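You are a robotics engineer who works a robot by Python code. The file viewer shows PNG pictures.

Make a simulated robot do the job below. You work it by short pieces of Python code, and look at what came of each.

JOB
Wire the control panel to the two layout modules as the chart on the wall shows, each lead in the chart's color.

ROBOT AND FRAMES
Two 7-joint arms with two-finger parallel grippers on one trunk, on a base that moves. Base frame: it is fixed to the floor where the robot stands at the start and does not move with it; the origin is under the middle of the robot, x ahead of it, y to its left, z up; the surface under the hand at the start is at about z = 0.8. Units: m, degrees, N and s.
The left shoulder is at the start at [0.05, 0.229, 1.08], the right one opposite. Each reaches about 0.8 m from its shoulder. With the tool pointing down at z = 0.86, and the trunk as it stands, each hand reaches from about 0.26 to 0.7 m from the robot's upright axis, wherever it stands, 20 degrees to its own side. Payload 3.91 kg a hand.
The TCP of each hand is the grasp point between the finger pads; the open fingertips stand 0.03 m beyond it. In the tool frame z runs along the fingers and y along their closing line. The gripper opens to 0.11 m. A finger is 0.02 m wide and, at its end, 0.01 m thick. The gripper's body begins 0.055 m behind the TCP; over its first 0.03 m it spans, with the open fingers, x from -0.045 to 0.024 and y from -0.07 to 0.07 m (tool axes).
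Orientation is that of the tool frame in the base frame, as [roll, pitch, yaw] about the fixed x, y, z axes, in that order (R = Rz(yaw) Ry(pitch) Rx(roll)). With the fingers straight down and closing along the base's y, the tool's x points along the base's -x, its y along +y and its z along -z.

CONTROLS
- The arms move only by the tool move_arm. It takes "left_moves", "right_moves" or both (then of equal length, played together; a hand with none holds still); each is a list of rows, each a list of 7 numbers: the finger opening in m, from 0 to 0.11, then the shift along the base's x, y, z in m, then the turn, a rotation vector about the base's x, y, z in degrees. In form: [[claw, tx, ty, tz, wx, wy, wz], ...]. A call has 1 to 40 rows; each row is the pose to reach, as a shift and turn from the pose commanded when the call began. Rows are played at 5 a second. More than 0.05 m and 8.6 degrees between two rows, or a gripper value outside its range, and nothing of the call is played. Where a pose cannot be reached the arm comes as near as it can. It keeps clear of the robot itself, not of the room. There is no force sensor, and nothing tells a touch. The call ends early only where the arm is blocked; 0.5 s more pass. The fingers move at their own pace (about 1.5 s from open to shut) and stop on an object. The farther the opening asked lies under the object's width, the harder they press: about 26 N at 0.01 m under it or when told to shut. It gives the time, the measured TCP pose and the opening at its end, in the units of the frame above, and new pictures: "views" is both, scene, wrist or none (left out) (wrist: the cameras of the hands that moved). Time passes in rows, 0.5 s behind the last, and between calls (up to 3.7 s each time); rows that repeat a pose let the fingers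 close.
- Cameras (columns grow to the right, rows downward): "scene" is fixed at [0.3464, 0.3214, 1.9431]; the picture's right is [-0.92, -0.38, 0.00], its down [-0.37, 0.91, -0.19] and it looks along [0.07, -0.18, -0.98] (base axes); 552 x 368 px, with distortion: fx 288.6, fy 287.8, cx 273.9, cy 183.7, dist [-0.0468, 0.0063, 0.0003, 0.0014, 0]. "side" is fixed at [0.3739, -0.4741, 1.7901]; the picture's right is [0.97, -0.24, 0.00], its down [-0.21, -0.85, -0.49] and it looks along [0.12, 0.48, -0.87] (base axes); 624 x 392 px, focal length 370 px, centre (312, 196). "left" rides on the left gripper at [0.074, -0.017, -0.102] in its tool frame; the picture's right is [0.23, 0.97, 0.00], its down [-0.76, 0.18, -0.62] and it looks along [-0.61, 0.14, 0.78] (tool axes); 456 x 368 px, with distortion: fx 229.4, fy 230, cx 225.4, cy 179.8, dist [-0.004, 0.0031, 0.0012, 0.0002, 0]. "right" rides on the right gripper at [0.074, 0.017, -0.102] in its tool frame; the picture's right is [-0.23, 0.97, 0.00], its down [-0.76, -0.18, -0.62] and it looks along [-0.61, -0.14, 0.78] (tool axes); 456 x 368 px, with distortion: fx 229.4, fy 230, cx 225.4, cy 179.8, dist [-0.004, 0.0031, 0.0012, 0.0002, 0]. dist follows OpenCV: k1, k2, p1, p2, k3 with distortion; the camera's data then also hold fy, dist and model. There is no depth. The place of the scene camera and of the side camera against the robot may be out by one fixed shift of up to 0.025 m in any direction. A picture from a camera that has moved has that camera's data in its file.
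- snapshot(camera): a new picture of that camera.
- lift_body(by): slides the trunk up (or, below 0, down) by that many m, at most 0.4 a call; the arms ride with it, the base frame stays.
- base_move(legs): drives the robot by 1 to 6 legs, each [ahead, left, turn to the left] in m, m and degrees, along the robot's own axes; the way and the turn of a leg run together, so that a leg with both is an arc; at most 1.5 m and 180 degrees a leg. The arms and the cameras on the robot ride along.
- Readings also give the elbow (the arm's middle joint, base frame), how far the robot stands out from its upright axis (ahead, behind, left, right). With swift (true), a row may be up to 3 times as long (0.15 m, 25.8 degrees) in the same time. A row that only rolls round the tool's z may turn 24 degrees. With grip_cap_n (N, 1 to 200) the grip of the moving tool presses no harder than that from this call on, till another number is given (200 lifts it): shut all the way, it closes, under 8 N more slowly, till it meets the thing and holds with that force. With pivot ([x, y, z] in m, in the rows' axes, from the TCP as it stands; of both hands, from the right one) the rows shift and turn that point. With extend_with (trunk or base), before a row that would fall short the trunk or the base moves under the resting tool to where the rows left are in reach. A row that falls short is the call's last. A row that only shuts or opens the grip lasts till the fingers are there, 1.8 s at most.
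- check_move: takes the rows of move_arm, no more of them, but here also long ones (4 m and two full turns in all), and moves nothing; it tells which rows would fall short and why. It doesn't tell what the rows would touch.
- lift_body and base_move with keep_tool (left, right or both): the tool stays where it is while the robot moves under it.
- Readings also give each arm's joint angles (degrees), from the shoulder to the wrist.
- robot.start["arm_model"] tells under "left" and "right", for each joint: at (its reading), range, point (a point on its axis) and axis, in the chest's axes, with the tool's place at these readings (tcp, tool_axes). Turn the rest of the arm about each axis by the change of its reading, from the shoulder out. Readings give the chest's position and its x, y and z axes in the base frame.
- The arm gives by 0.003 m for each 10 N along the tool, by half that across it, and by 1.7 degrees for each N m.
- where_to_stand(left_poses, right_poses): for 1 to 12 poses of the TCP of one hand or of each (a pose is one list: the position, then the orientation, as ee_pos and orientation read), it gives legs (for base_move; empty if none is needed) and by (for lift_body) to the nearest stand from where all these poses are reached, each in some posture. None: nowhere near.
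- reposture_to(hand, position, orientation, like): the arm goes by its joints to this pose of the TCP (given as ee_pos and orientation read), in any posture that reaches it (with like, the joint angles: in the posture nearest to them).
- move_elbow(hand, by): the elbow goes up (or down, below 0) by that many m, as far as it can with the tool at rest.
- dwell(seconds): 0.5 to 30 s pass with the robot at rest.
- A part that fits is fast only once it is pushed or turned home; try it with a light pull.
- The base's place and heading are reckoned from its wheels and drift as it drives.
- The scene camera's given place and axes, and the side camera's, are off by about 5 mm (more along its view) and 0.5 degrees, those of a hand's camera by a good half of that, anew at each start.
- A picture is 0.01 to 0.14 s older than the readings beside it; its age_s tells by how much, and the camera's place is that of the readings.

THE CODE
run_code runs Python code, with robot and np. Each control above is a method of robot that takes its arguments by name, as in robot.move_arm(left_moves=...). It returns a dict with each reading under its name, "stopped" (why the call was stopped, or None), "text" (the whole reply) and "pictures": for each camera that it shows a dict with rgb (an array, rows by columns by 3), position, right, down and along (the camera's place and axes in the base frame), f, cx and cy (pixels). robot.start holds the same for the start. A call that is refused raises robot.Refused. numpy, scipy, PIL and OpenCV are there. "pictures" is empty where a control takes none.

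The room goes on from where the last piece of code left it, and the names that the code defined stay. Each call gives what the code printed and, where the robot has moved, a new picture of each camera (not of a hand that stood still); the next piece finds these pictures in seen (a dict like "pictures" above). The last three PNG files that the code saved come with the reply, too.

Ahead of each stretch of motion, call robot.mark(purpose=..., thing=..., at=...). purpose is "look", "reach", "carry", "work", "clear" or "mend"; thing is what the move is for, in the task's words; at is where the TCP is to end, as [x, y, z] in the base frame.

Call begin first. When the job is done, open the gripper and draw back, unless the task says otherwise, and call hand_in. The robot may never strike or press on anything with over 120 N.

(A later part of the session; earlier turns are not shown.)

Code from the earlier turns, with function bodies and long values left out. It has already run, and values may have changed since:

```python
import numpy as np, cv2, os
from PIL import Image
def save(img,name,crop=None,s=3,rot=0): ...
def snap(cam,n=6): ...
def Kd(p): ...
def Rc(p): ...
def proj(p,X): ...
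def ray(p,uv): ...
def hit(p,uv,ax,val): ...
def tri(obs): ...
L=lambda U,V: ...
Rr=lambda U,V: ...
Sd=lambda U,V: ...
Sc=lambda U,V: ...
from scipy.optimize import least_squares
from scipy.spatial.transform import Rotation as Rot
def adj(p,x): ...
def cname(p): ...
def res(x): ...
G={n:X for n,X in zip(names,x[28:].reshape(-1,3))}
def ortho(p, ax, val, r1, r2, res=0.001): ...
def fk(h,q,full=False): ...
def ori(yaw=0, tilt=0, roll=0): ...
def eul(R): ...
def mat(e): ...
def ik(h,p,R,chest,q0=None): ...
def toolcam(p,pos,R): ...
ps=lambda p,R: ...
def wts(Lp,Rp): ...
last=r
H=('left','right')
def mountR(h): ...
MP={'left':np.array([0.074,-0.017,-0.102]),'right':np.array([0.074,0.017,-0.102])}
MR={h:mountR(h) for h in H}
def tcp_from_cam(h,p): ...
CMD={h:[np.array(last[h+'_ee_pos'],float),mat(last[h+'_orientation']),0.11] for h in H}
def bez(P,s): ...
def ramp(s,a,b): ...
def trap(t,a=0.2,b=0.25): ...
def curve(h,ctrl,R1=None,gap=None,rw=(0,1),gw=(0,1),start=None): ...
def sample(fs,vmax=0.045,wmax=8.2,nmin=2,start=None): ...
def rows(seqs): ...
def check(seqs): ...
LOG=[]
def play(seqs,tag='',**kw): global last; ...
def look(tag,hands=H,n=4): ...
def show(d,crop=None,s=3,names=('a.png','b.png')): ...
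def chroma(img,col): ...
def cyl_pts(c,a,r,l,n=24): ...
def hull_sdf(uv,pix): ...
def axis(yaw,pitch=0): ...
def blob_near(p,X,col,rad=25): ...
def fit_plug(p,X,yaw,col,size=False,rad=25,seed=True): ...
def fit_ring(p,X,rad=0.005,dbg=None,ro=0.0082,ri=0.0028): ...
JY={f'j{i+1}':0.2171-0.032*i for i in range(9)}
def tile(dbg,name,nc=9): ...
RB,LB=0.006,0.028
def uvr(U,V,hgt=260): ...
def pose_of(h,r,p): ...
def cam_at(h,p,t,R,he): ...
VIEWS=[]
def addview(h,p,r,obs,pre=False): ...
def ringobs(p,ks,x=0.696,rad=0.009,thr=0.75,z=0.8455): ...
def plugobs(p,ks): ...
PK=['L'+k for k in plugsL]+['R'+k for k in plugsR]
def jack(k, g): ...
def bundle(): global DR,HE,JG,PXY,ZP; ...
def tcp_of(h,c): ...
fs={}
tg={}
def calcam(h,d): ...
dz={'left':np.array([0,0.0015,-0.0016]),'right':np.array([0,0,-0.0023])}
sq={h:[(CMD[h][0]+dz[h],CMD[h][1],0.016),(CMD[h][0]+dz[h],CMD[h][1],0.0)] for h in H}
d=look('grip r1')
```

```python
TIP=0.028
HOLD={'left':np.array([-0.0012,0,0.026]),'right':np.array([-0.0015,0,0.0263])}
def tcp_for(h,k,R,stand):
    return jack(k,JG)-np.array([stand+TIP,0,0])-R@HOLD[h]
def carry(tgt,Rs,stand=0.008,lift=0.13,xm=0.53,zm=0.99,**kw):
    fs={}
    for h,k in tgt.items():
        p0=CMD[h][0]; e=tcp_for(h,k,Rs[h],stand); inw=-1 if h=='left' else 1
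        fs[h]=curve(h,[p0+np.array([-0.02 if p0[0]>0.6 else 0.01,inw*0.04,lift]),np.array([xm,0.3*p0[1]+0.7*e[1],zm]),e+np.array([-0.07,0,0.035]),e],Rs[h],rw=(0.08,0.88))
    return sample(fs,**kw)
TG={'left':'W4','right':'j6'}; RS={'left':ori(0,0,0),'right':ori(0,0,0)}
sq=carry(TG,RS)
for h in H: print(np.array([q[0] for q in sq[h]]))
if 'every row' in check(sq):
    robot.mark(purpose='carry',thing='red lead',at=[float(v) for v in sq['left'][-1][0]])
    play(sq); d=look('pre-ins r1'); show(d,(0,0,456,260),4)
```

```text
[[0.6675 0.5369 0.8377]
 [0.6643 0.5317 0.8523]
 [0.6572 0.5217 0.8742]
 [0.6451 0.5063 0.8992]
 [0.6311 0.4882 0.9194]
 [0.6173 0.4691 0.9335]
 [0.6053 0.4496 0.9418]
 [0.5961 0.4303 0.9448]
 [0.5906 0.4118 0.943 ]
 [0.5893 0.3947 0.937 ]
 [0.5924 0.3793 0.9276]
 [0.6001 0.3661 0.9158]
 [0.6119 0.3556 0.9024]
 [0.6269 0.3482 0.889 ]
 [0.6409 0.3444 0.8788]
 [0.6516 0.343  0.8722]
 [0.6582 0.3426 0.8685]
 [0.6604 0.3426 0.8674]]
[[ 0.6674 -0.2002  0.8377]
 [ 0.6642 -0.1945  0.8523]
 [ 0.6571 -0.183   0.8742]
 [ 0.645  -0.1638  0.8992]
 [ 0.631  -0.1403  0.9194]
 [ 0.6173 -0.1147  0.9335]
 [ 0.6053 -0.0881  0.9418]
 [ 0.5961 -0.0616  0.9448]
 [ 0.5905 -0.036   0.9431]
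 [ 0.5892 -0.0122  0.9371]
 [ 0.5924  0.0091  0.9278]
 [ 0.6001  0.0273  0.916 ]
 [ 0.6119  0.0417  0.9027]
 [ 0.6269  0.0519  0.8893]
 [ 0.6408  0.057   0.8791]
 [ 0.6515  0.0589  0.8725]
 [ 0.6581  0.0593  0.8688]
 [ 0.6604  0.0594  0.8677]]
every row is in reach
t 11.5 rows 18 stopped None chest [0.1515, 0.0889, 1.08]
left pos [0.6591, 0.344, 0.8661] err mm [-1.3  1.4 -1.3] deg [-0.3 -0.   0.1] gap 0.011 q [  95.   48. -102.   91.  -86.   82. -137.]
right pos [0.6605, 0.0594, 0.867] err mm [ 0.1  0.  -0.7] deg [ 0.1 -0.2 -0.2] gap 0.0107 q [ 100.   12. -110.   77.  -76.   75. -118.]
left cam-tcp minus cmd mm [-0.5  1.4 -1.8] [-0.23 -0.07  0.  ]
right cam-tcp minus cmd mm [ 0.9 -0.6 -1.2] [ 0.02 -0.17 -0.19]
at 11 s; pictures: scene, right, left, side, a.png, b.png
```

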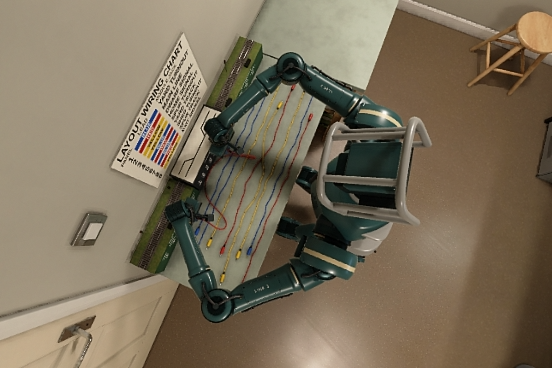

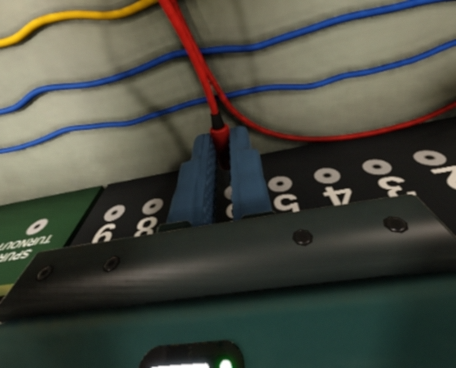

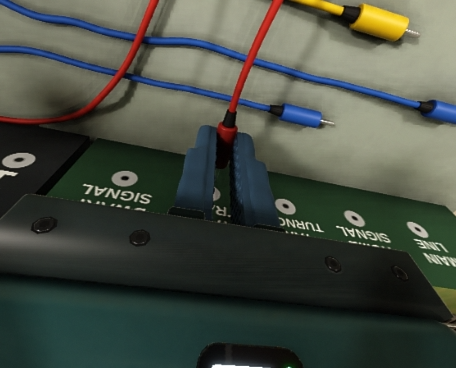

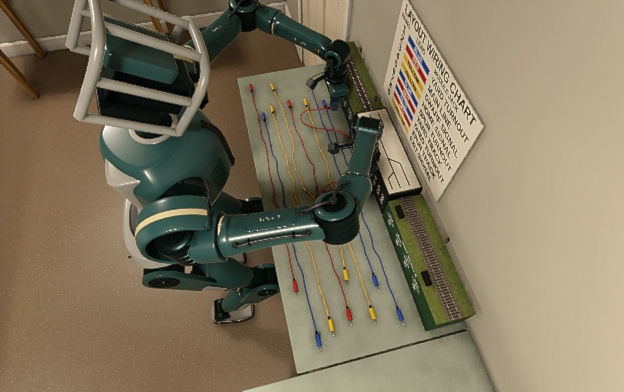

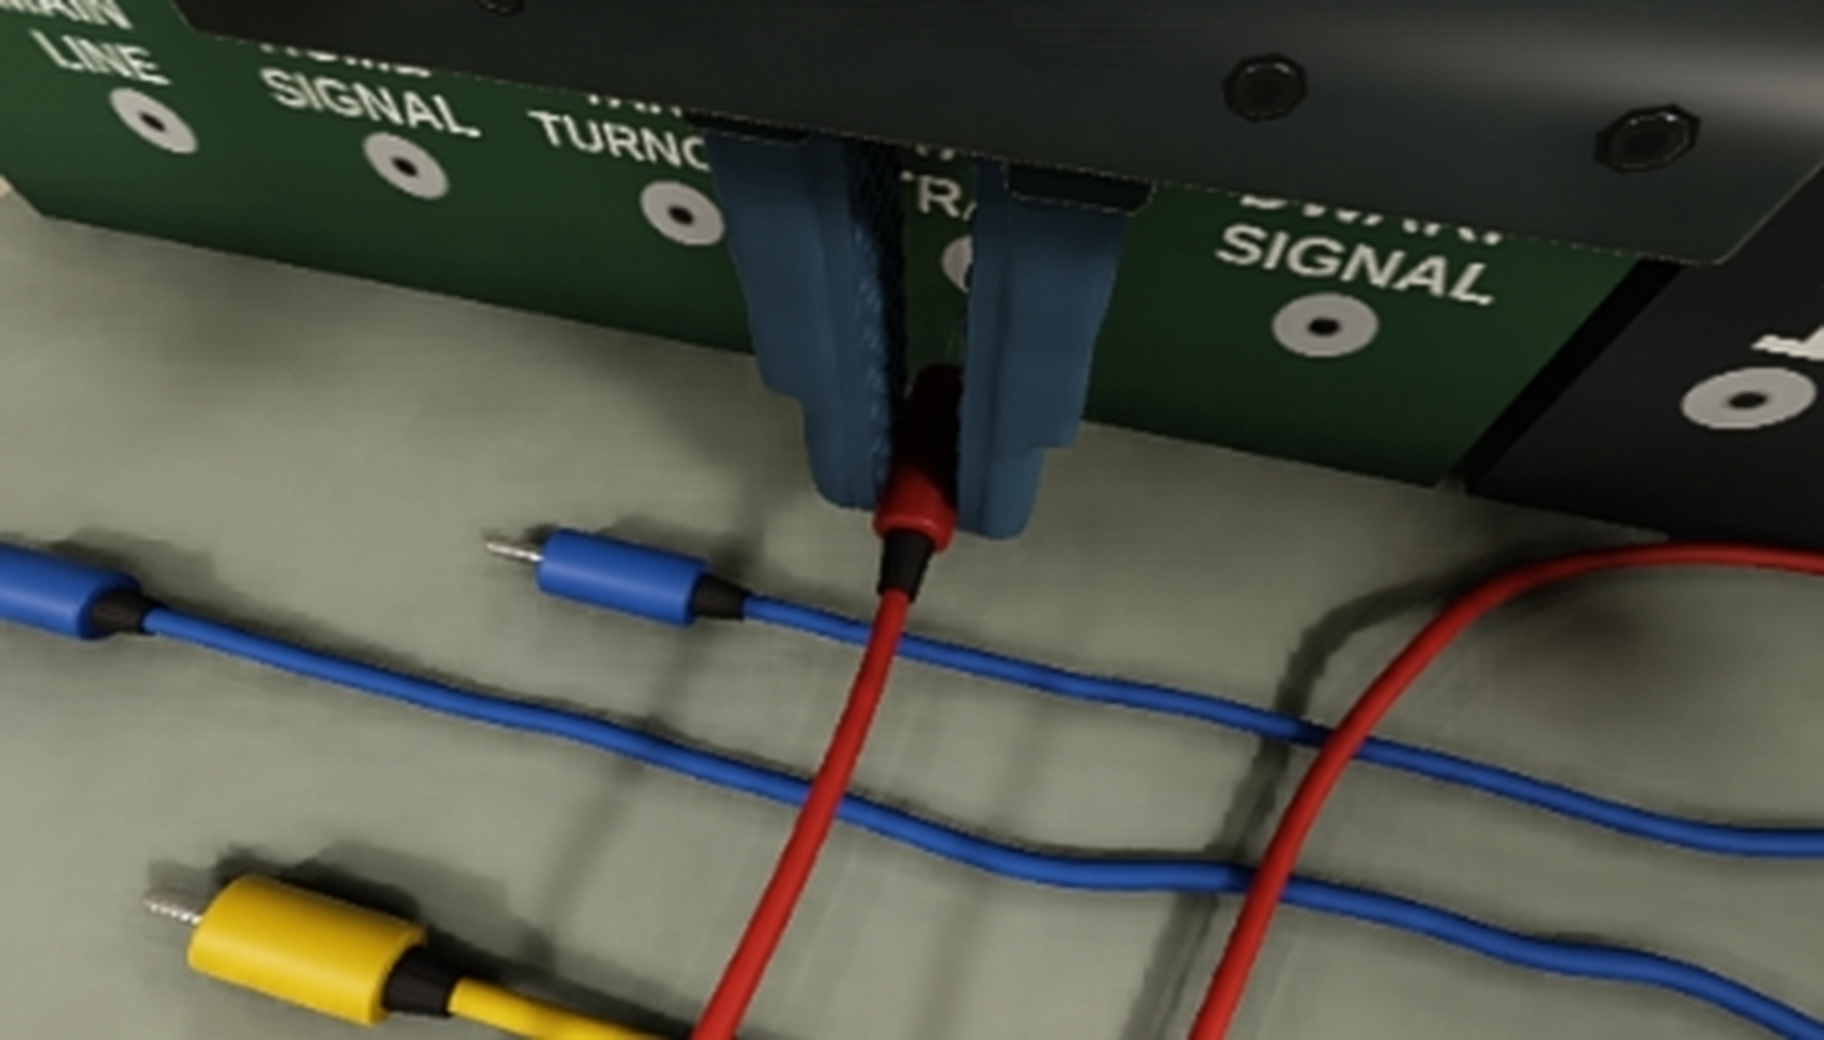

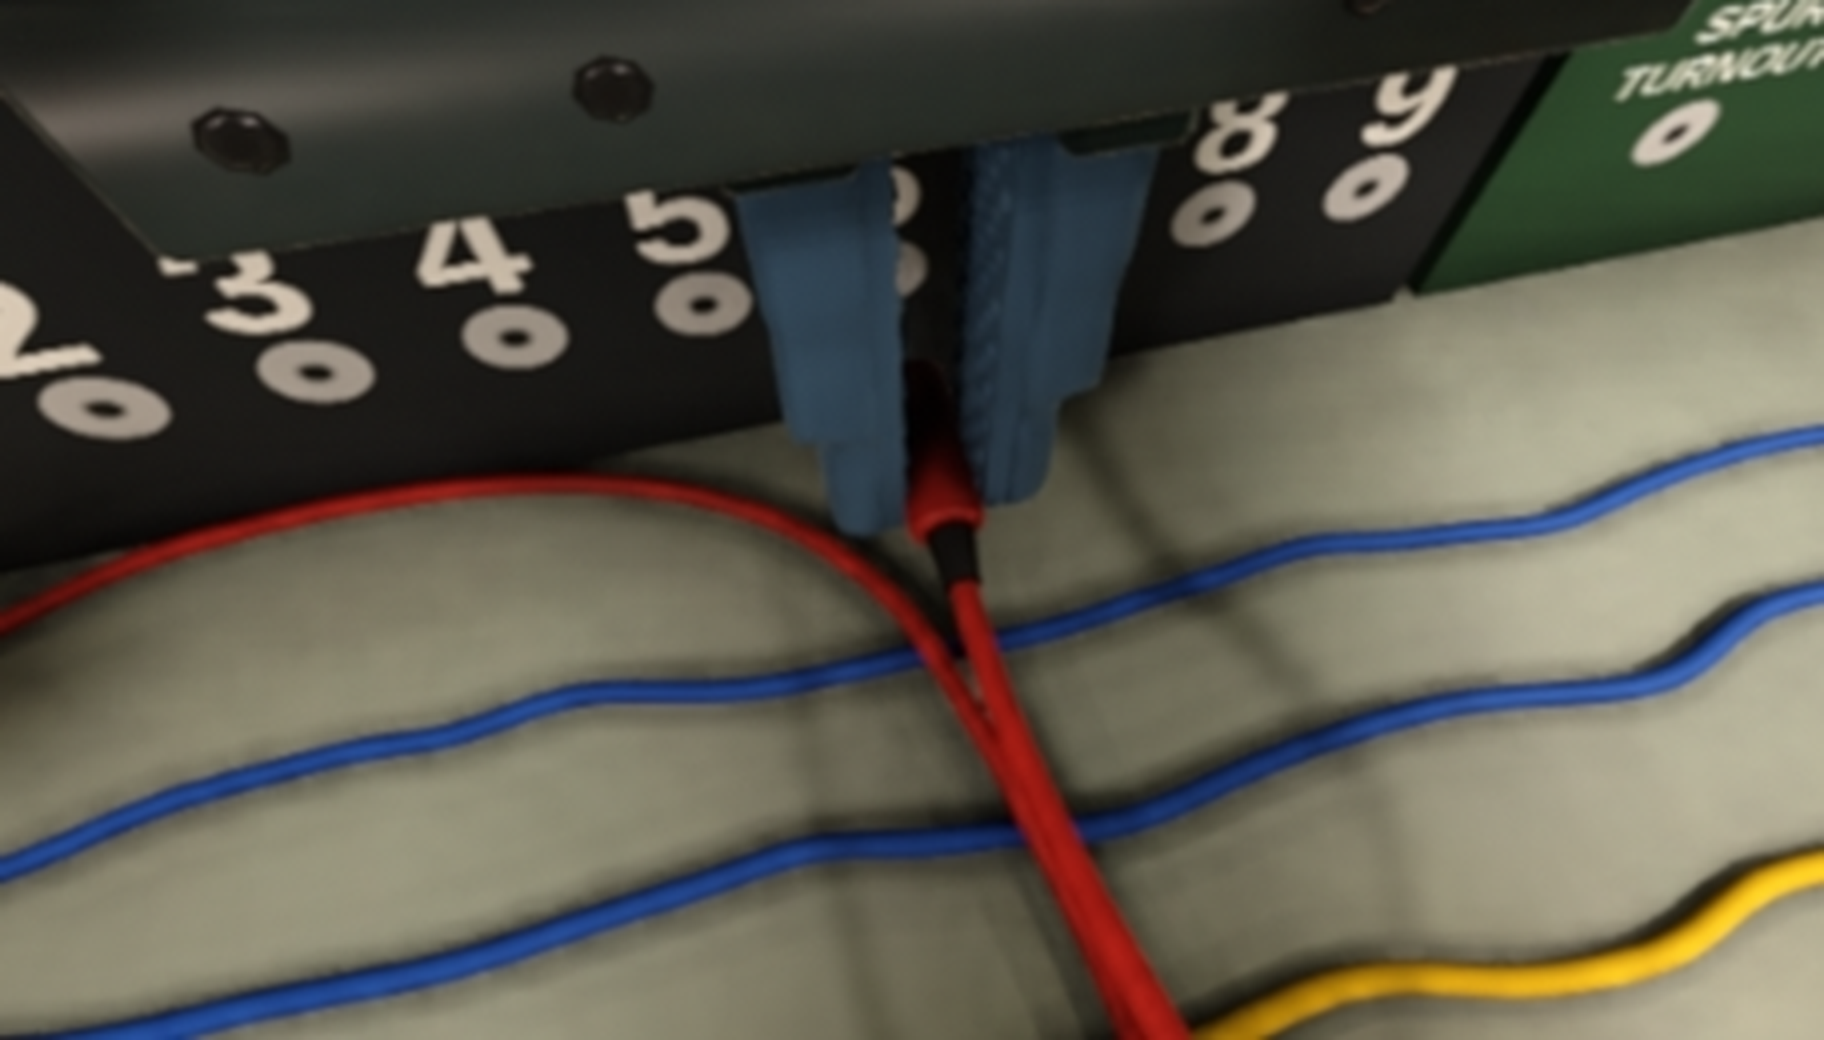

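```python
def addlog(h,d,rk,pk=[]):
    c=calcam(h,d); addview(h,c,d['r'],{**ringobs(c,rk,x=JG[0],z=JG[2],rad=0.005,thr=0.85),**plugobs(c,pk)}); VIEWS[-1]['t'],VIEWS[-1]['R']=pose_of(h,d['r'],d[h]); d['v'+h]=VIEWS[-1]
d=LOG[-1]
addlog('left',d,['W1','W2','W5','j1'],['Lb2','Ly4']); addlog('right',d,['j2','j3','j4','j8','j9','E1'])
bundle()
def toolview(h,p): return cam_at(h,p,np.zeros(3),np.eye(3),HE[h])
def plug_axis_tool(tilt): return ori(0,tilt).T@np.array([1.,0,0])
def overlay(h,p,c,a,s=8,box=(195,100,255,200),gam=0.55,extra=None):
    im=((p['rgb'][box[1]:box[3],box[0]:box[2]]/255.)**gam*255).astype(np.uint8); im=cv2.resize(im,None,fx=s,fy=s,interpolation=cv2.INTER_CUBIC)
    tv=toolview(h,p); f=lambda X:((proj(tv,X)-box[:2]+0.5)*s-0.5)
    if c is not None:
        for cc,r_,l_ in ((c,RB,LB),(c+a*0.021,0.002,0.014)):
            P=cyl_pts(cc,a,r_,l_); 
            for ring in (P[:24],P[24:]):
                for u in f(ring): cv2.circle(im,(int(round(u[0])),int(round(u[1]))),1,(0,255,255),-1)
    if extra is not None:
        for u in f(extra): cv2.drawMarker(im,(int(round(u[0])),int(round(u[1]))),(255,255,0),cv2.MARKER_CROSS,10)
    return im[::-1,::-1]
Image.fromarray(np.hstack([overlay(h,dd[h],HOLD[h],plug_axis_tool(0)) for h in H for dd in (LOG[-2],LOG[-1])])).save('a.png')
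for h in H:
    t,R=tcp_of(h,d['v'+h]['cam']); print(h,t,CMD[h][0],eul(R),'jack-tip',(jack(TG[h],JG)-(t+R@(HOLD[h]+plug_axis_tool(0)*TIP)))*1000)
```

```text
fingers left 0.5146014939784282
fingers right 0.3294882124498344
left 16 rms px 0.06 dpose [-0.1  0.  -0.2] [ 0.02  0.04 -0.03]
right 18 rms px 0.11 dpose [ 0.1 -0.1  0. ] [0.   0.01 0.04]
left 16 rms px 0.08 dpose [ 0.5 -0.1  0.3] [ 0.01 -0.04 -0.03]
right 20 rms px 0.13 dpose [ 0.4 -0.1  0.1] [-0.03 -0.05  0.04]
left 3 rms px 0.11 dpose [-0.8  0.3 -0.3] [ 0.02  0.04 -0.06]
right 3 rms px 0.13 dpose [-0.7  0.4  0.1] [ 0.05  0.01 -0.17]
left 3 rms px 0.07 dpose [ 0.5 -0.2  0.6] [-0.02 -0.02  0.03]
right 2 rms px 0.08 dpose [ 0.2 -0.5 -0.1] [ 0.02 -0.01 -0.01]
left 6 rms px 0.06 dpose [-0.  -0.1 -0.6] [-0.04 -0.03  0.08]
right 6 rms px 0.08 dpose [-0.1  0.2  0. ] [0.05 0.   0.07]
cost 34.94922274188555 HE {'left': (array([-3.1,  1.3,  3.3]), array([-0.43, -0.13, -0.11])), 'right': (array([-2.8,  0.7,  2.7]), array([-0.15, -0.02, -0.26]))}
JG [ 0.6977  0.0005  0.8418  0.2195  0.032   0.2844  0.0581 -0.1063  0.0622] [0.0004 0.001  0.0009 0.0004 0.     0.0004 0.0001 0.0005 0.0002] ZP 0.8076570810772892 0.0009332438316898461 drift [-0.0002 -0.0019  0.0019]
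[[ 0.0093  0.0012  0.0299]
 [-0.0095  0.0011  0.0297]
 [ 0.0095  0.0148 -0.    ]
 [ 0.01    0.015  -0.045 ]]
left [0.6595 0.3439 0.8652] [0.6604 0.3426 0.8674] [-179.6942    0.0626 -179.8654] jack-tip [ 8.8975 -1.3419  2.5446]
right [0.6608 0.0593 0.8668] [0.6604 0.0594 0.8677] [179.8927   0.1855 179.8705] jack-tip [7.4208 0.1736 1.2612]
at 11 s; pictures: a.png
```

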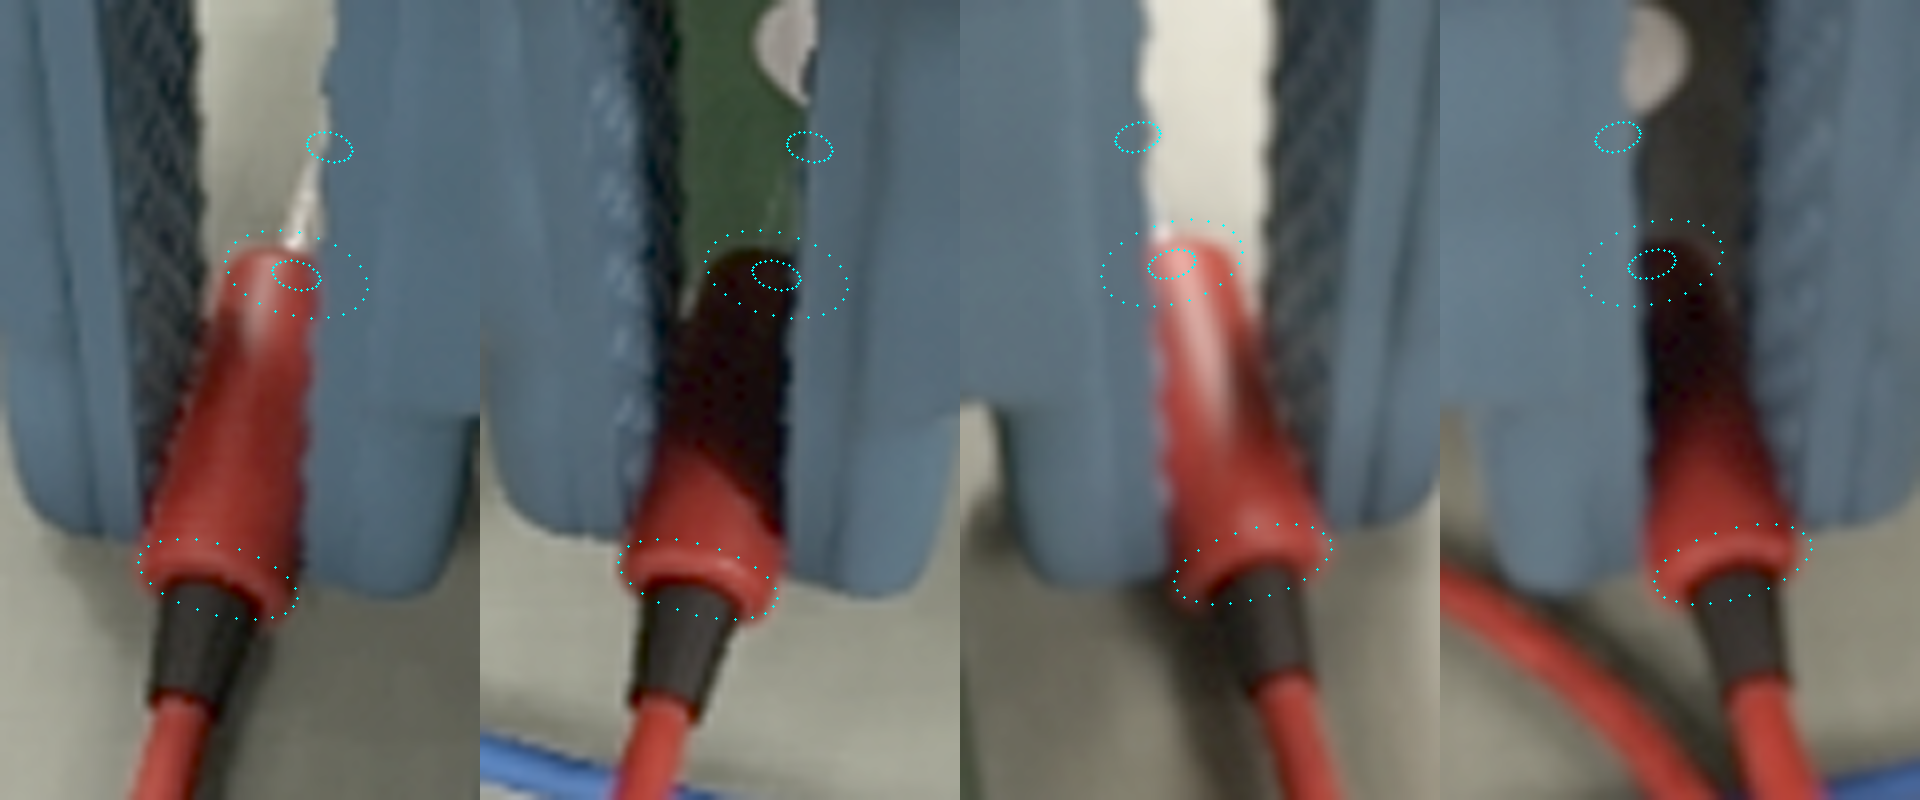

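```python
def localize(h,d,rk,pk=[],verbose=True,extra=None):
    t0,R0=pose_of(h,d['r'],d[h]); c=cam_at(h,d[h],t0,R0,HE[h]); obs={}
    for k in rk:
        X=jack(k,JG); u=proj(c,X)[0]
        if (X-c['position'])@c['along']<0.02 or not(12<u[0]<444 and 10<u[1]<250): continue
        Y,sc=fit_ring(c,X,0.005)
        if sc>0.9: obs[k]=(X,proj(c,Y)[0])
    for k in pk:
        X,yw,_,e=fit_plug(c,PXY[k],np.radians(90 if k[0]=='L' else -90),k[1]); obs[k]=(PXY[k],proj(c,X)[0])
    if extra: obs.update(extra)
    X=np.array([o[0] for o in obs.values()]); U=np.array([o[1] for o in obs.values()])
    mk=lambda e:cam_at(h,d[h],t0+e[:3],Rot.from_rotvec(e[3:]).as_matrix()@R0,HE[h])
    if len(obs):
        s=least_squares(lambda e:np.r_[(proj(mk(e),X)-U).ravel()/0.15,e[:3]/0.0007,e[3:]/np.radians(0.1)],np.zeros(6),x_scale=0.001,loss='soft_l1',f_scale=2); e=s.x
        if verbose: print(h,'loc',list(obs),'res',np.round(np.linalg.norm(proj(mk(e),X)-U,axis=1),2),'d',np.round(e[:3]*1000,1))
    else: e=np.zeros(6)
    d['c'+h]=mk(e); return tcp_of(h,mk(e))
for h,rk,pk in (('left',['W1'],['Lb3']),('right',['E2','E3'],[])):
    t,R=localize(h,LOG[-2],rk,pk); 
    # hold depth so that the plug centre is at table height
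    z=HOLD[h].copy(); z[2]+= (ZP-(t+R@z)[2])/R[2,2]; print(h,t,z); HOLD[h]=z
ALLJ=list(JY)
def tip_err(h,d,tilt):
    t,R=localize(h,d,[k for k in ALLJ if k not in USED and k!=TG[h]]); e=jack(TG[h],JG)-(t+R@(HOLD[h]+plug_axis_tool(tilt)*TIP))
    print(h,TG[h],'jack - tip mm',np.round(e*1000,2),'actual-cmd',np.round((t-CMD[h][0])*1000,2)); return e,t,R
USED=set()
E={}
for h in H:
    e,t,R=tip_err(h,LOG[-1],0); E[h]=e; CMD[h][0]=t
sq={h:[(CMD[h][0]+E[h]+np.array([dx,0,0]),CMD[h][1],0.0) for dx in (-0.005,-0.002,0.0005,0.003)] for h in H}
robot.mark(purpose='work',thing='red lead',at=[float(v) for v in sq['left'][-1][0]])
play(sq); d=look('enter r1')
for h in H: tip_err(h,d,0)
Image.fromarray(np.hstack([overlay(h,dd[h],HOLD[h],plug_axis_tool(0)) for h in H for dd in (LOG[-2],LOG[-1])])).save('a.png')
```

```text
left loc ['W1', 'Lb3'] res [0.02 0.02] d [ 0.3 -0.4  0.4]
left [0.6689 0.5389 0.8333] [-0.0012  0.      0.0261]
right loc ['E2'] res [0.] d [-0.1  0.2 -0.1]
right [ 0.668  -0.2018  0.8332] [-0.0015  0.      0.026 ]
left loc ['j1', 'W1', 'W2', 'W3', 'W5'] res [0.05 0.03 0.08 0.11 0.01] d [ 0.   0.  -0.7]
left W4 jack - tip mm [ 8.87 -1.44  2.74] actual-cmd [-0.87  1.39 -2.2 ]
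right loc ['j2', 'j3', 'j4', 'j5', 'j8', 'j9', 'E1'] res [0.1  0.07 0.09 0.14 0.2  0.22 0.07] d [-0.1  0.1  0. ]
right j6 jack - tip mm [7.38 0.28 0.97] actual-cmd [ 0.44 -0.14 -0.93]
t 12.6 rows 4 stopped None chest [0.1513, 0.0889, 1.0801]
left pos [0.6706, 0.3423, 0.8687] err mm [-0.8 -0.3  0.8] deg [-0.3  0.1  0.2] gap 0.011 q [  95.   46. -102.   87.  -86.   82. -138.]
right pos [0.6705, 0.0586, 0.8692] err mm [-0.7 -0.9  1.5] deg [ 0.1 -0.1 -0.2] gap 0.0106 q [ 100.   11. -109.   74.  -76.   76. -120.]
left cam-tcp minus cmd mm [ 0.5 -2.6  0.9] [-0.22 -0.08  0.17]
right cam-tcp minus cmd mm [-0.8 -0.3  2. ] [ 0.07 -0.11 -0.16]
left loc ['j1', 'W1', 'W2', 'W3', 'W5'] res [0.03 0.04 0.08 0.08 0.02] d [-0.4  0.6 -0.5]
left W4 jack - tip mm [-2.47  0.77 -0.32] actual-cmd [-0.51 -0.83  0.34]
right loc ['j2', 'j3', 'j4', 'j5', 'j8', 'j9', 'E1'] res [0.13 0.08 0.06 0.09 0.13 0.07 0.06] d [ 0.2  0.1 -0.7]
right j6 jack - tip mm [-2.4   0.45 -0.94] actual-cmd [-0.56 -0.49  0.98]
at 13 s; pictures: scene, right, left, side, a.png
```

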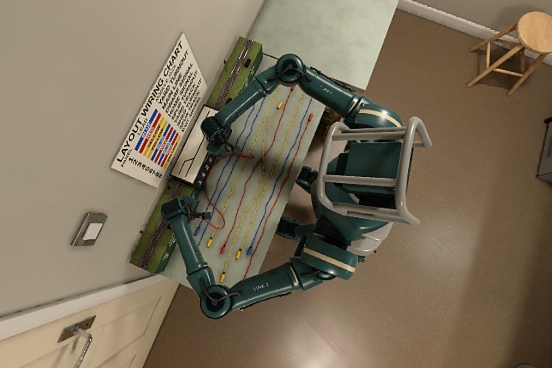

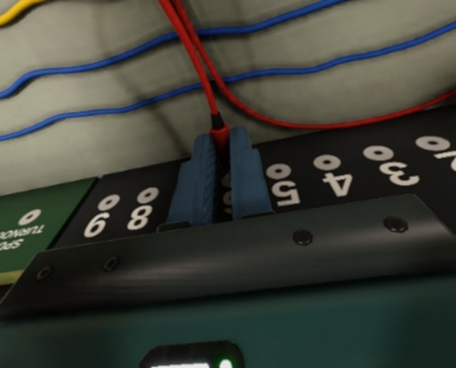

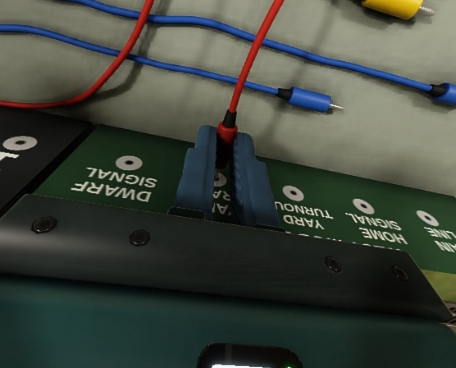

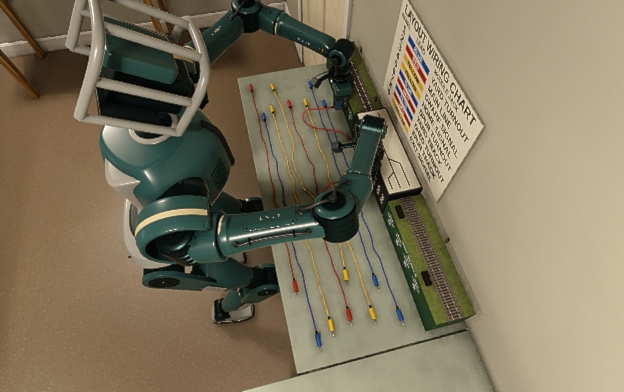

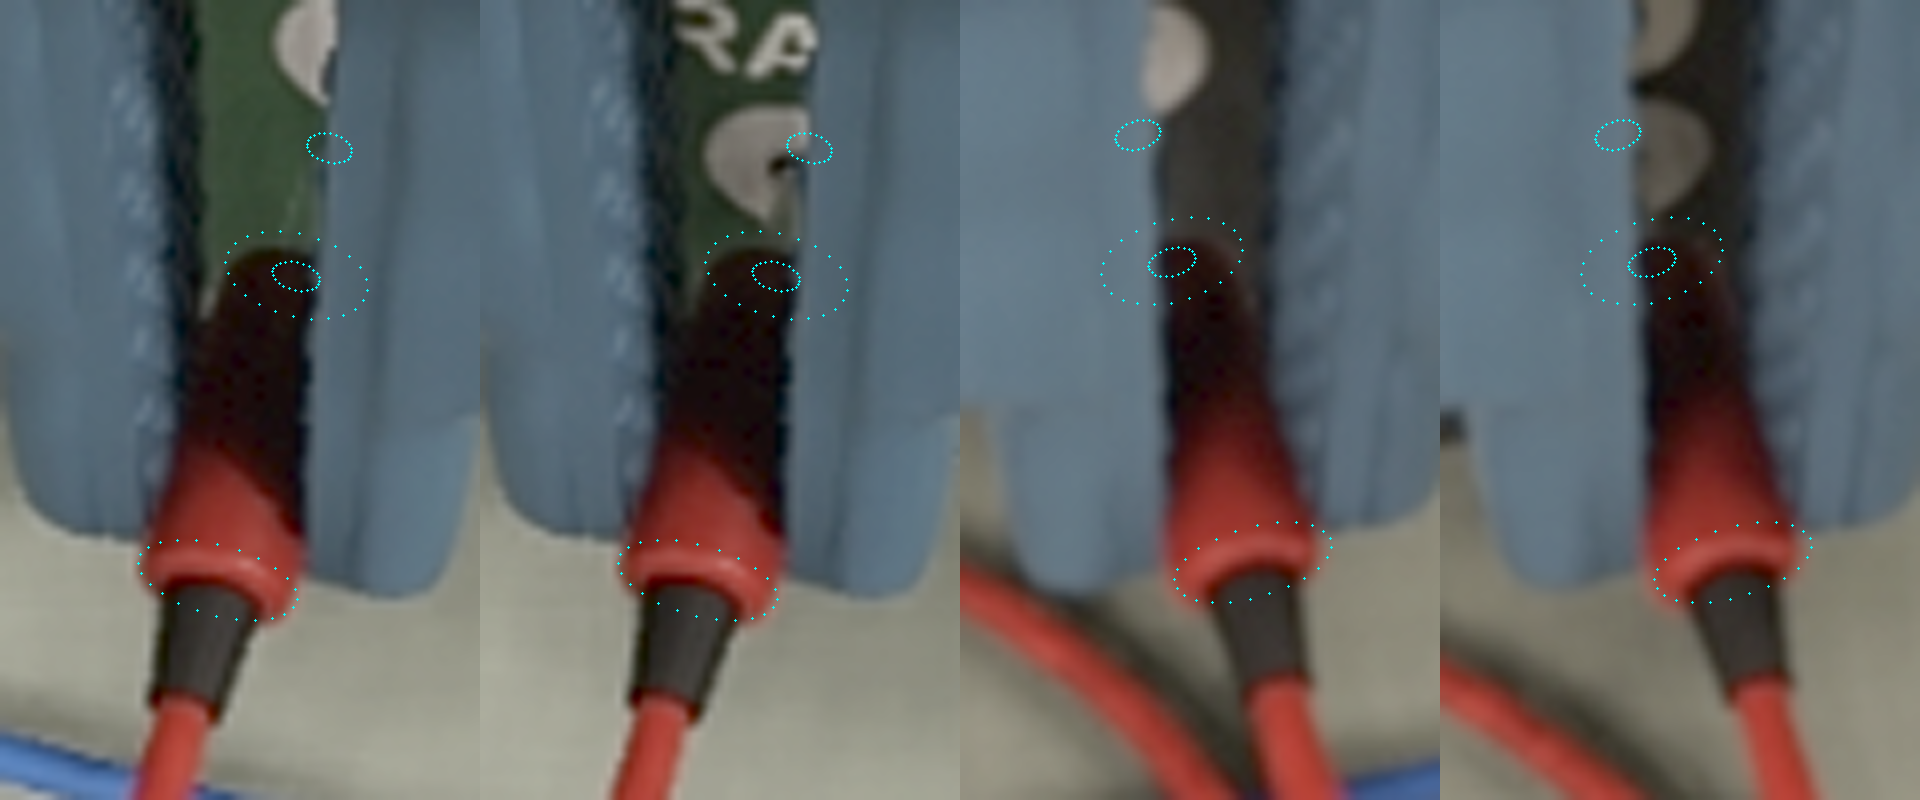

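```python
corr={'left':np.array([0,0.0005,-0.0002]),'right':np.array([0,0.0003,-0.0006])}
sq={h:[(CMD[h][0]+corr[h]+np.array([dx,0,0]),CMD[h][1],0.0) for dx in (0.002,0.005,0.008)] for h in H}
play(sq); d=look('mid r1')
for h in H: tip_err(h,d,0)
Image.fromarray(np.hstack([overlay(h,dd[h],HOLD[h],plug_axis_tool(0)) for h in H for dd in (LOG[-2],LOG[-1])])).save('a.png')
```

```text
t 13.4 rows 3 stopped None chest [0.151, 0.0885, 1.082]
left pos [0.6764, 0.3431, 0.8693] err mm [-3.   0.   1.6] deg [-0.2  0.2  0. ] gap 0.011 q [  95.   45. -101.   85.  -85.   82. -140.]
right pos [0.6757, 0.0603, 0.8696] err mm [-3.5  0.5  2.5] deg [ 0.2 -0.  -0.1] gap 0.0106 q [  99.   10. -109.   72.  -75.   77. -122.]
left cam-tcp minus cmd mm [-0.8 -2.5  2.5] [-0.35  0.13  0.06]
right cam-tcp minus cmd mm [-2.3 -0.7  3. ] [ 0.05  0.04 -0.26]
left loc ['j1', 'W1', 'W2', 'W3', 'W5'] res [0.03 0.05 0.07 0.08 0.06] d [-0.6  0.6 -0.9]
left W4 jack - tip mm [-8.38  0.24 -0.85] actual-cmd [-2.52 -0.66  1.15]
right loc ['j2', 'j3', 'j4', 'j5', 'j8', 'j9', 'E1'] res [0.13 0.06 0.12 0.06 0.04 0.04 0.07] d [ 0.8 -0.4 -0.6]
right j6 jack - tip mm [-8.83  0.17 -1.4 ] actual-cmd [-2.08 -0.54  2.11]
at 13 s; pictures: scene, right, left, side, a.png
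```

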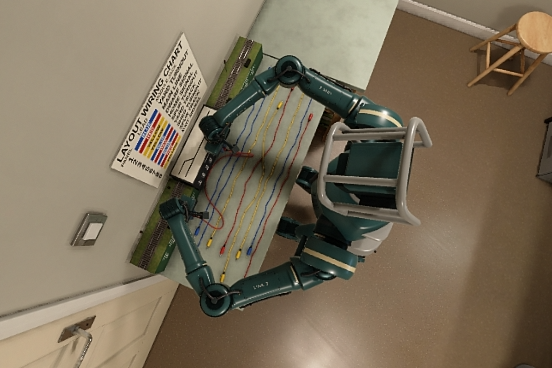

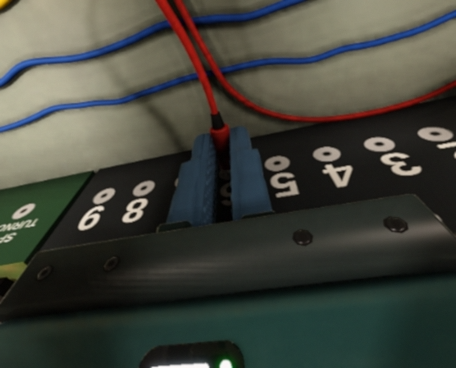

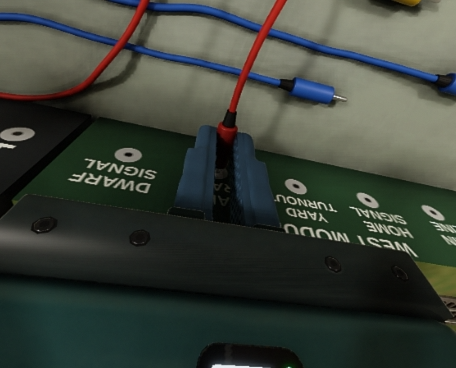

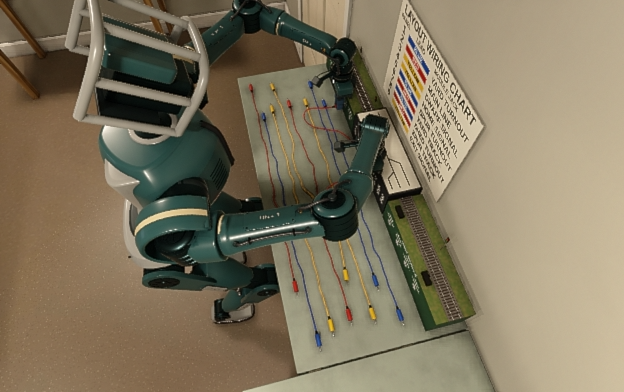

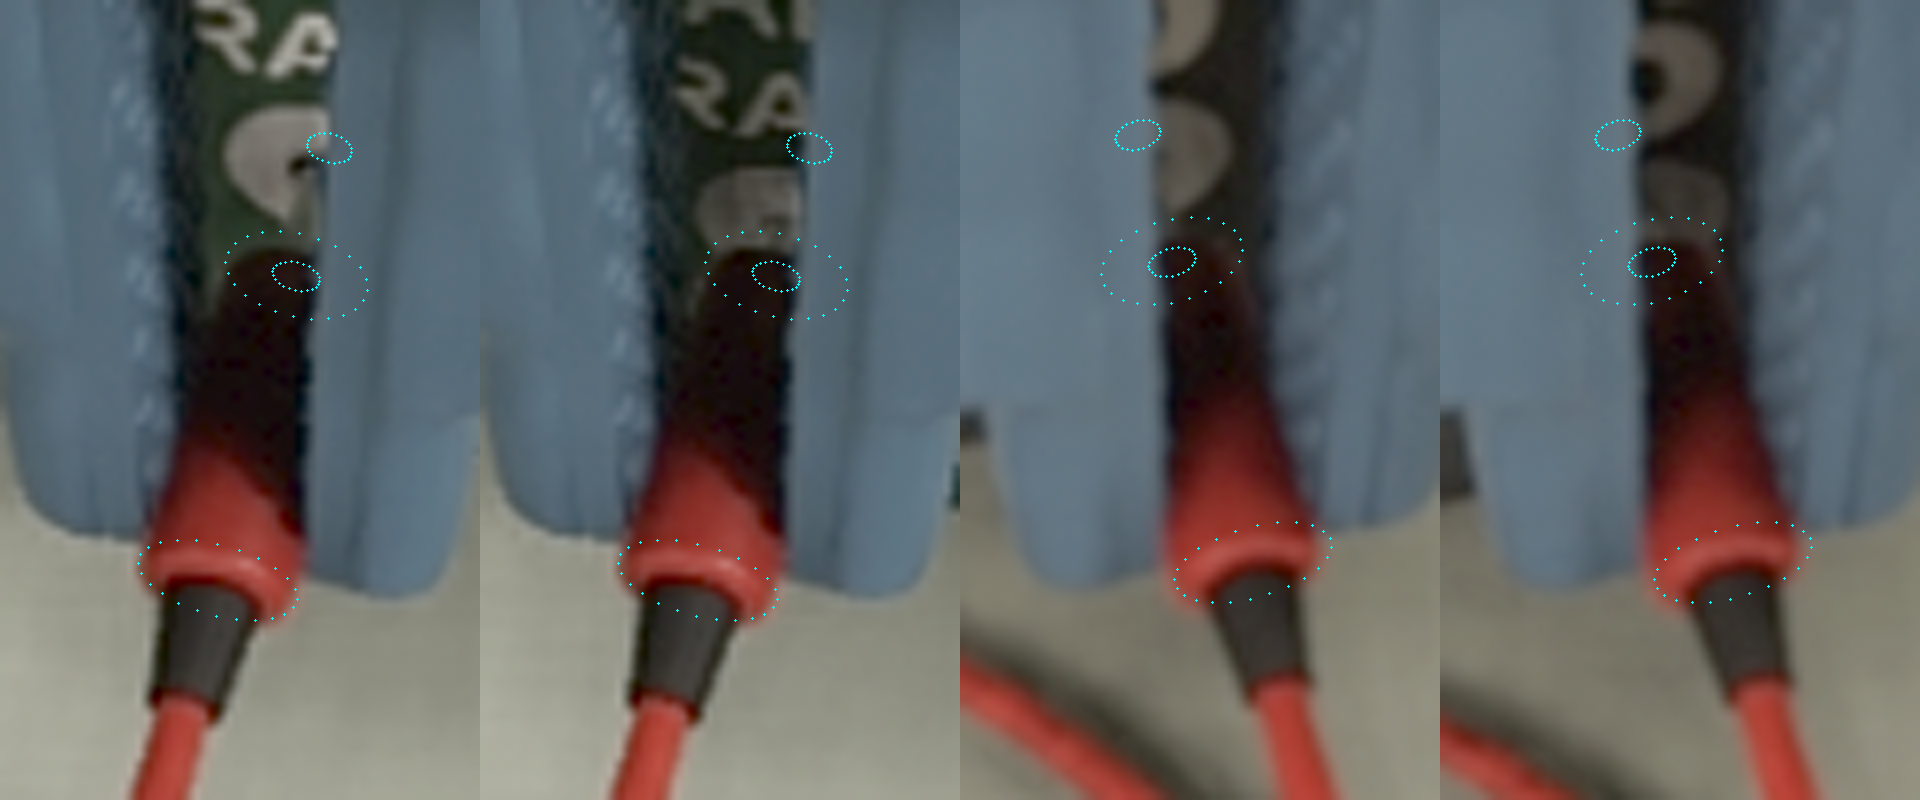

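```python
corr={'left':np.array([0,0.0,-0.0003]),'right':np.array([0,0.0,-0.0008])}
sq={h:[(CMD[h][0]+corr[h]+np.array([dx,0,0]),CMD[h][1],0.0) for dx in (0.003,0.0055,0.0075)] for h in H}
play(sq); d=look('home r1'); print(last['text'])
for h in H: tip_err(h,d,0)
Image.fromarray(np.hstack([overlay(h,dd[h],HOLD[h],plug_axis_tool(0)) for h in H for dd in (LOG[-2],LOG[-1])])).save('a.png')
```

```text
t 14.4 rows 3 stopped None chest [0.1494, 0.0873, 1.0801]
left pos [0.6811, 0.3432, 0.8694] err mm [-5.8  0.1  2. ] deg [-0.2  0.5  0. ] gap 0.0108 q [  95.   44. -101.   83.  -85.   83. -141.]
right pos [0.682, 0.0599, 0.8713] err mm [-4.7  0.1  5. ] deg [ 0.   0.4 -0.1] gap 0.0106 q [  99.    9. -109.   69.  -75.   77. -124.]
left cam-tcp minus cmd mm [-4.9 -1.5  2.7] [-0.32  0.45  0.03]
right cam-tcp minus cmd mm [-3.8 -0.8  4.5] [ 0.12  0.19 -0.12]
time_s: 14.4
left_ee_pos: [0.6811, 0.3432, 0.8694]
left_orientation: [-179.8, -0.5, -180.0]
left_finger_gap: 0.0108
left_joint angles: [94.6, 43.6, -101.2, 83.0, -85.1, 82.7, -141.0]
left_elbow: [0.4396, 0.5135, 1.0946]
right_ee_pos: [0.682, 0.0599, 0.8713]
right_orientation: [180.0, -0.4, 179.9]
right_finger_gap: 0.0106
right_joint angles: [98.7, 9.4, -108.9, 69.2, -75.0, 77.2, -123.6]
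right_elbow: [0.5053, -0.1744, 1.1225]
left joints allow a turn about the tool's z of: [30.0, -310.0]
right joints allow a turn about the tool's z of: [310.0, -50.0]
trunk travel left (down, up): [-0.3, 0.203]
robot x, y, heading: [0.153, 0.0904, -0.3]
stands out: [0.579, 0.295, 0.496, 0.332]
chest position: [0.1494, 0.0873, 1.0801]
chest axes: [[1.0, -0.0053, 0.0022], [0.0053, 1.0, 0.0002], [-0.0022, -0.0002, 1.0]]
left loc ['j1', 'W1', 'W2', 'W3', 'W5'] res [0.07 0.01 0.03 0.06 0.15] d [ 0.4  0.1 -0.6]
left W4 jack - tip mm [-13.28   0.22  -1.  ] actual-cmd [-4.98 -0.6   1.76]
right loc ['j2', 'j3', 'j4', 'j5', 'j8', 'j9', 'E1'] res [0.12 0.07 0.15 0.12 0.15 0.06 0.02] d [ 0.7 -0.2 -1.7]
right j6 jack - tip mm [-14.71   0.18  -1.39] actual-cmd [-3.57 -0.6   3.04]
at 14 s; pictures: scene, right, left, side, a.png
```

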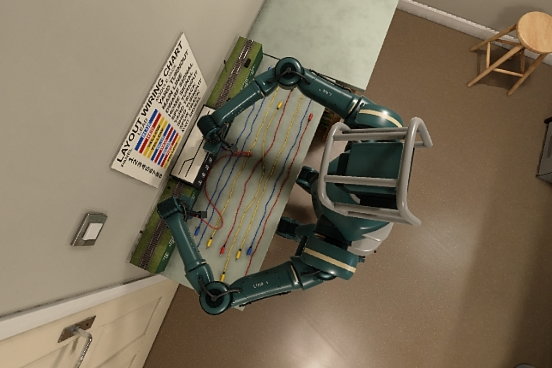

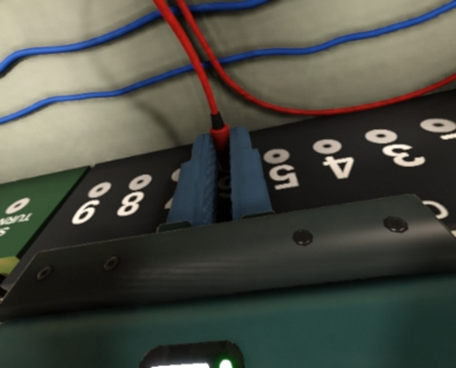

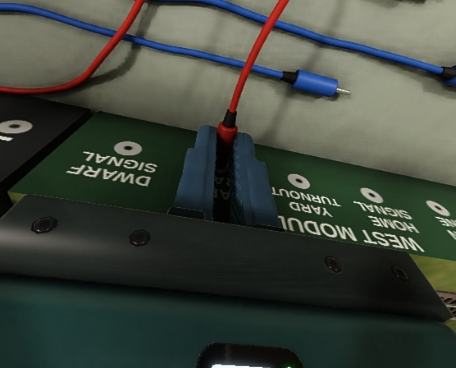

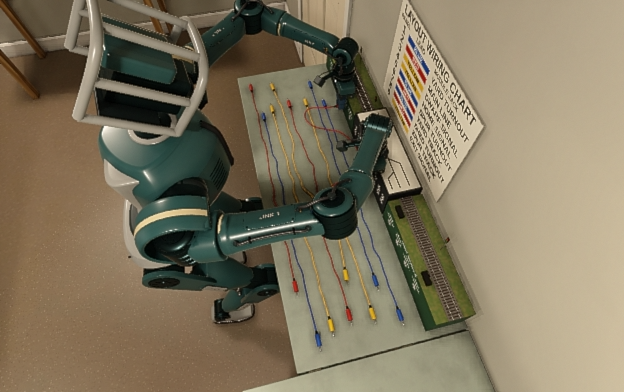

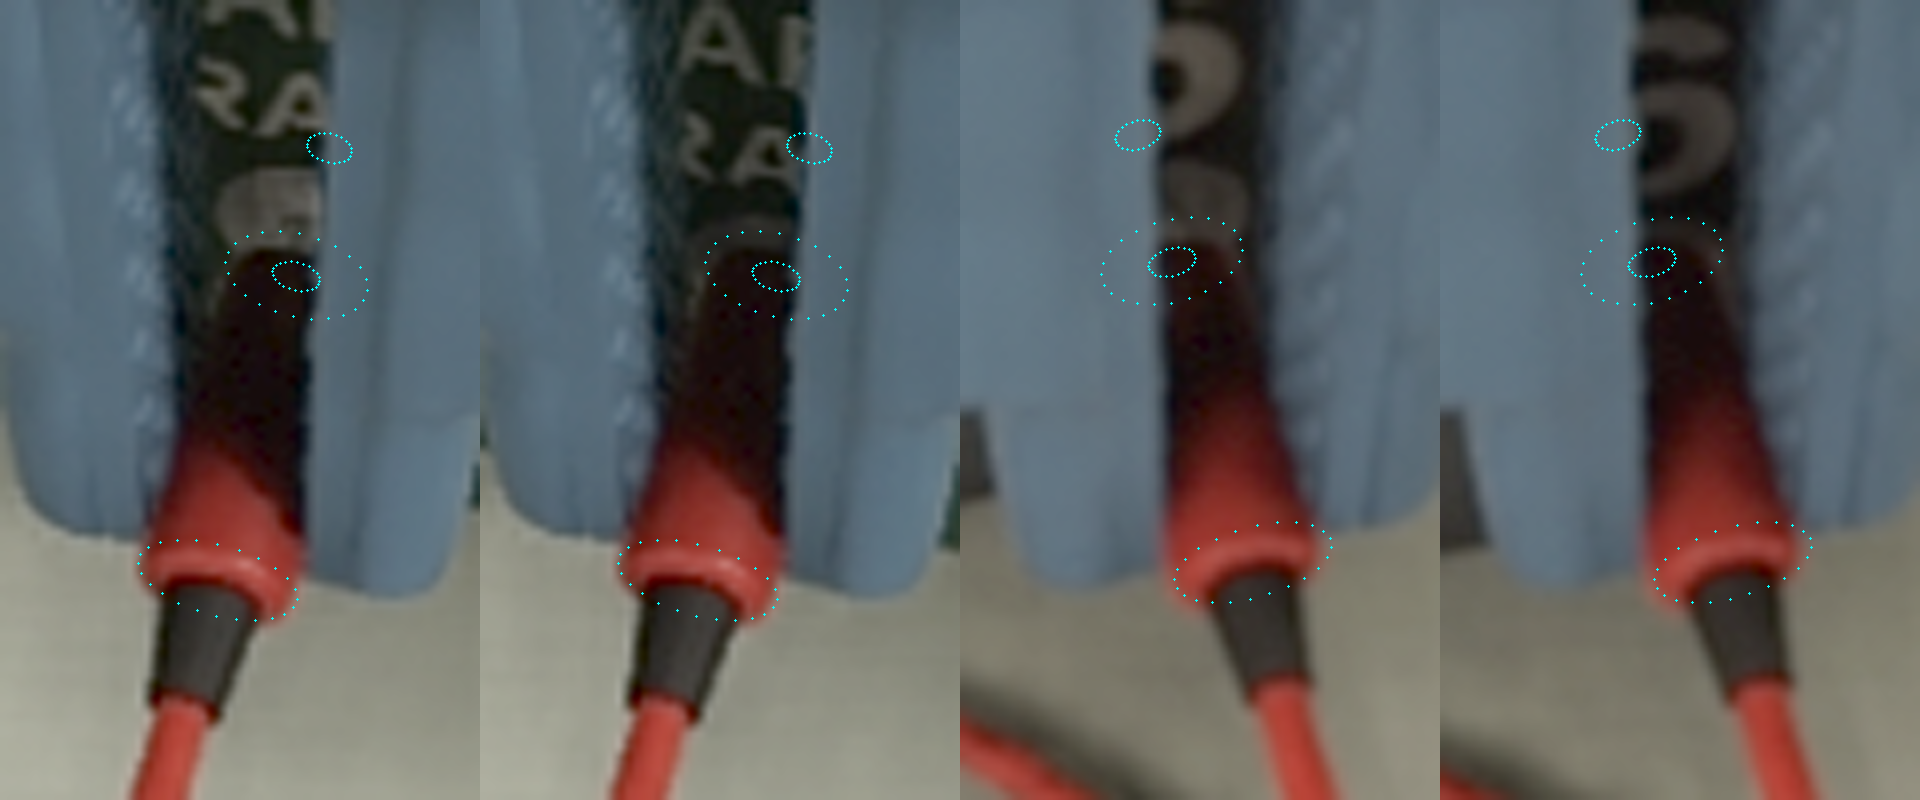

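```python
add={'left':np.array([0.003,0,-0.0003]),'right':np.array([0.002,0,-0.0003])}
sq={h:[(CMD[h][0]+add[h],CMD[h][1],0.0)] for h in H}
play(sq); d=look('home2 r1'); print(last['chest axes'])
for h in H: tip_err(h,d,0)
Image.fromarray(np.hstack([overlay(h,dd[h],HOLD[h],plug_axis_tool(0),gam=0.4) for h in H for dd in (LOG[-2],LOG[-1])])).save('a.png')
```

```text
t 14.8 rows 1 stopped None chest [0.1494, 0.0893, 1.0803]
left pos [0.6838, 0.3428, 0.8681] err mm [-6.1 -0.3  1. ] deg [-0.2  0.7  0. ] gap 0.0108 q [  94.   43. -101.   82.  -85.   83. -142.]
right pos [0.6823, 0.0599, 0.8712] err mm [-6.4  0.1  5.2] deg [ 0.   0.6 -0.1] gap 0.0107 q [  98.    9. -109.   68.  -75.   78. -124.]
left cam-tcp minus cmd mm [-5.7 -1.3  3.5] [-0.21  0.66  0.03]
right cam-tcp minus cmd mm [-5.5  0.4  4.3] [-0.02  0.55 -0.1 ]
[[1.0, -0.0054, 0.003], [0.0054, 1.0, 0.0002], [-0.003, -0.0002, 1.0]]
left loc ['W1', 'W2', 'W3', 'W5'] res [0.14 0.19 0.01 0.03] d [-0.3  0.1 -0.3]
left W4 jack - tip mm [-14.99   0.27  -0.8 ] actual-cmd [-6.18 -0.69  1.96]
right loc ['j2', 'j3', 'j4', 'j5', 'j8', 'j9', 'E1'] res [0.26 0.24 0.12 0.09 0.07 0.07 0.04] d [ 0.7 -0.9 -1.4]
right j6 jack - tip mm [-14.91   0.2   -1.22] actual-cmd [-5.25 -0.61  3.31]
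at 15 s; pictures: scene, side, a.png
```

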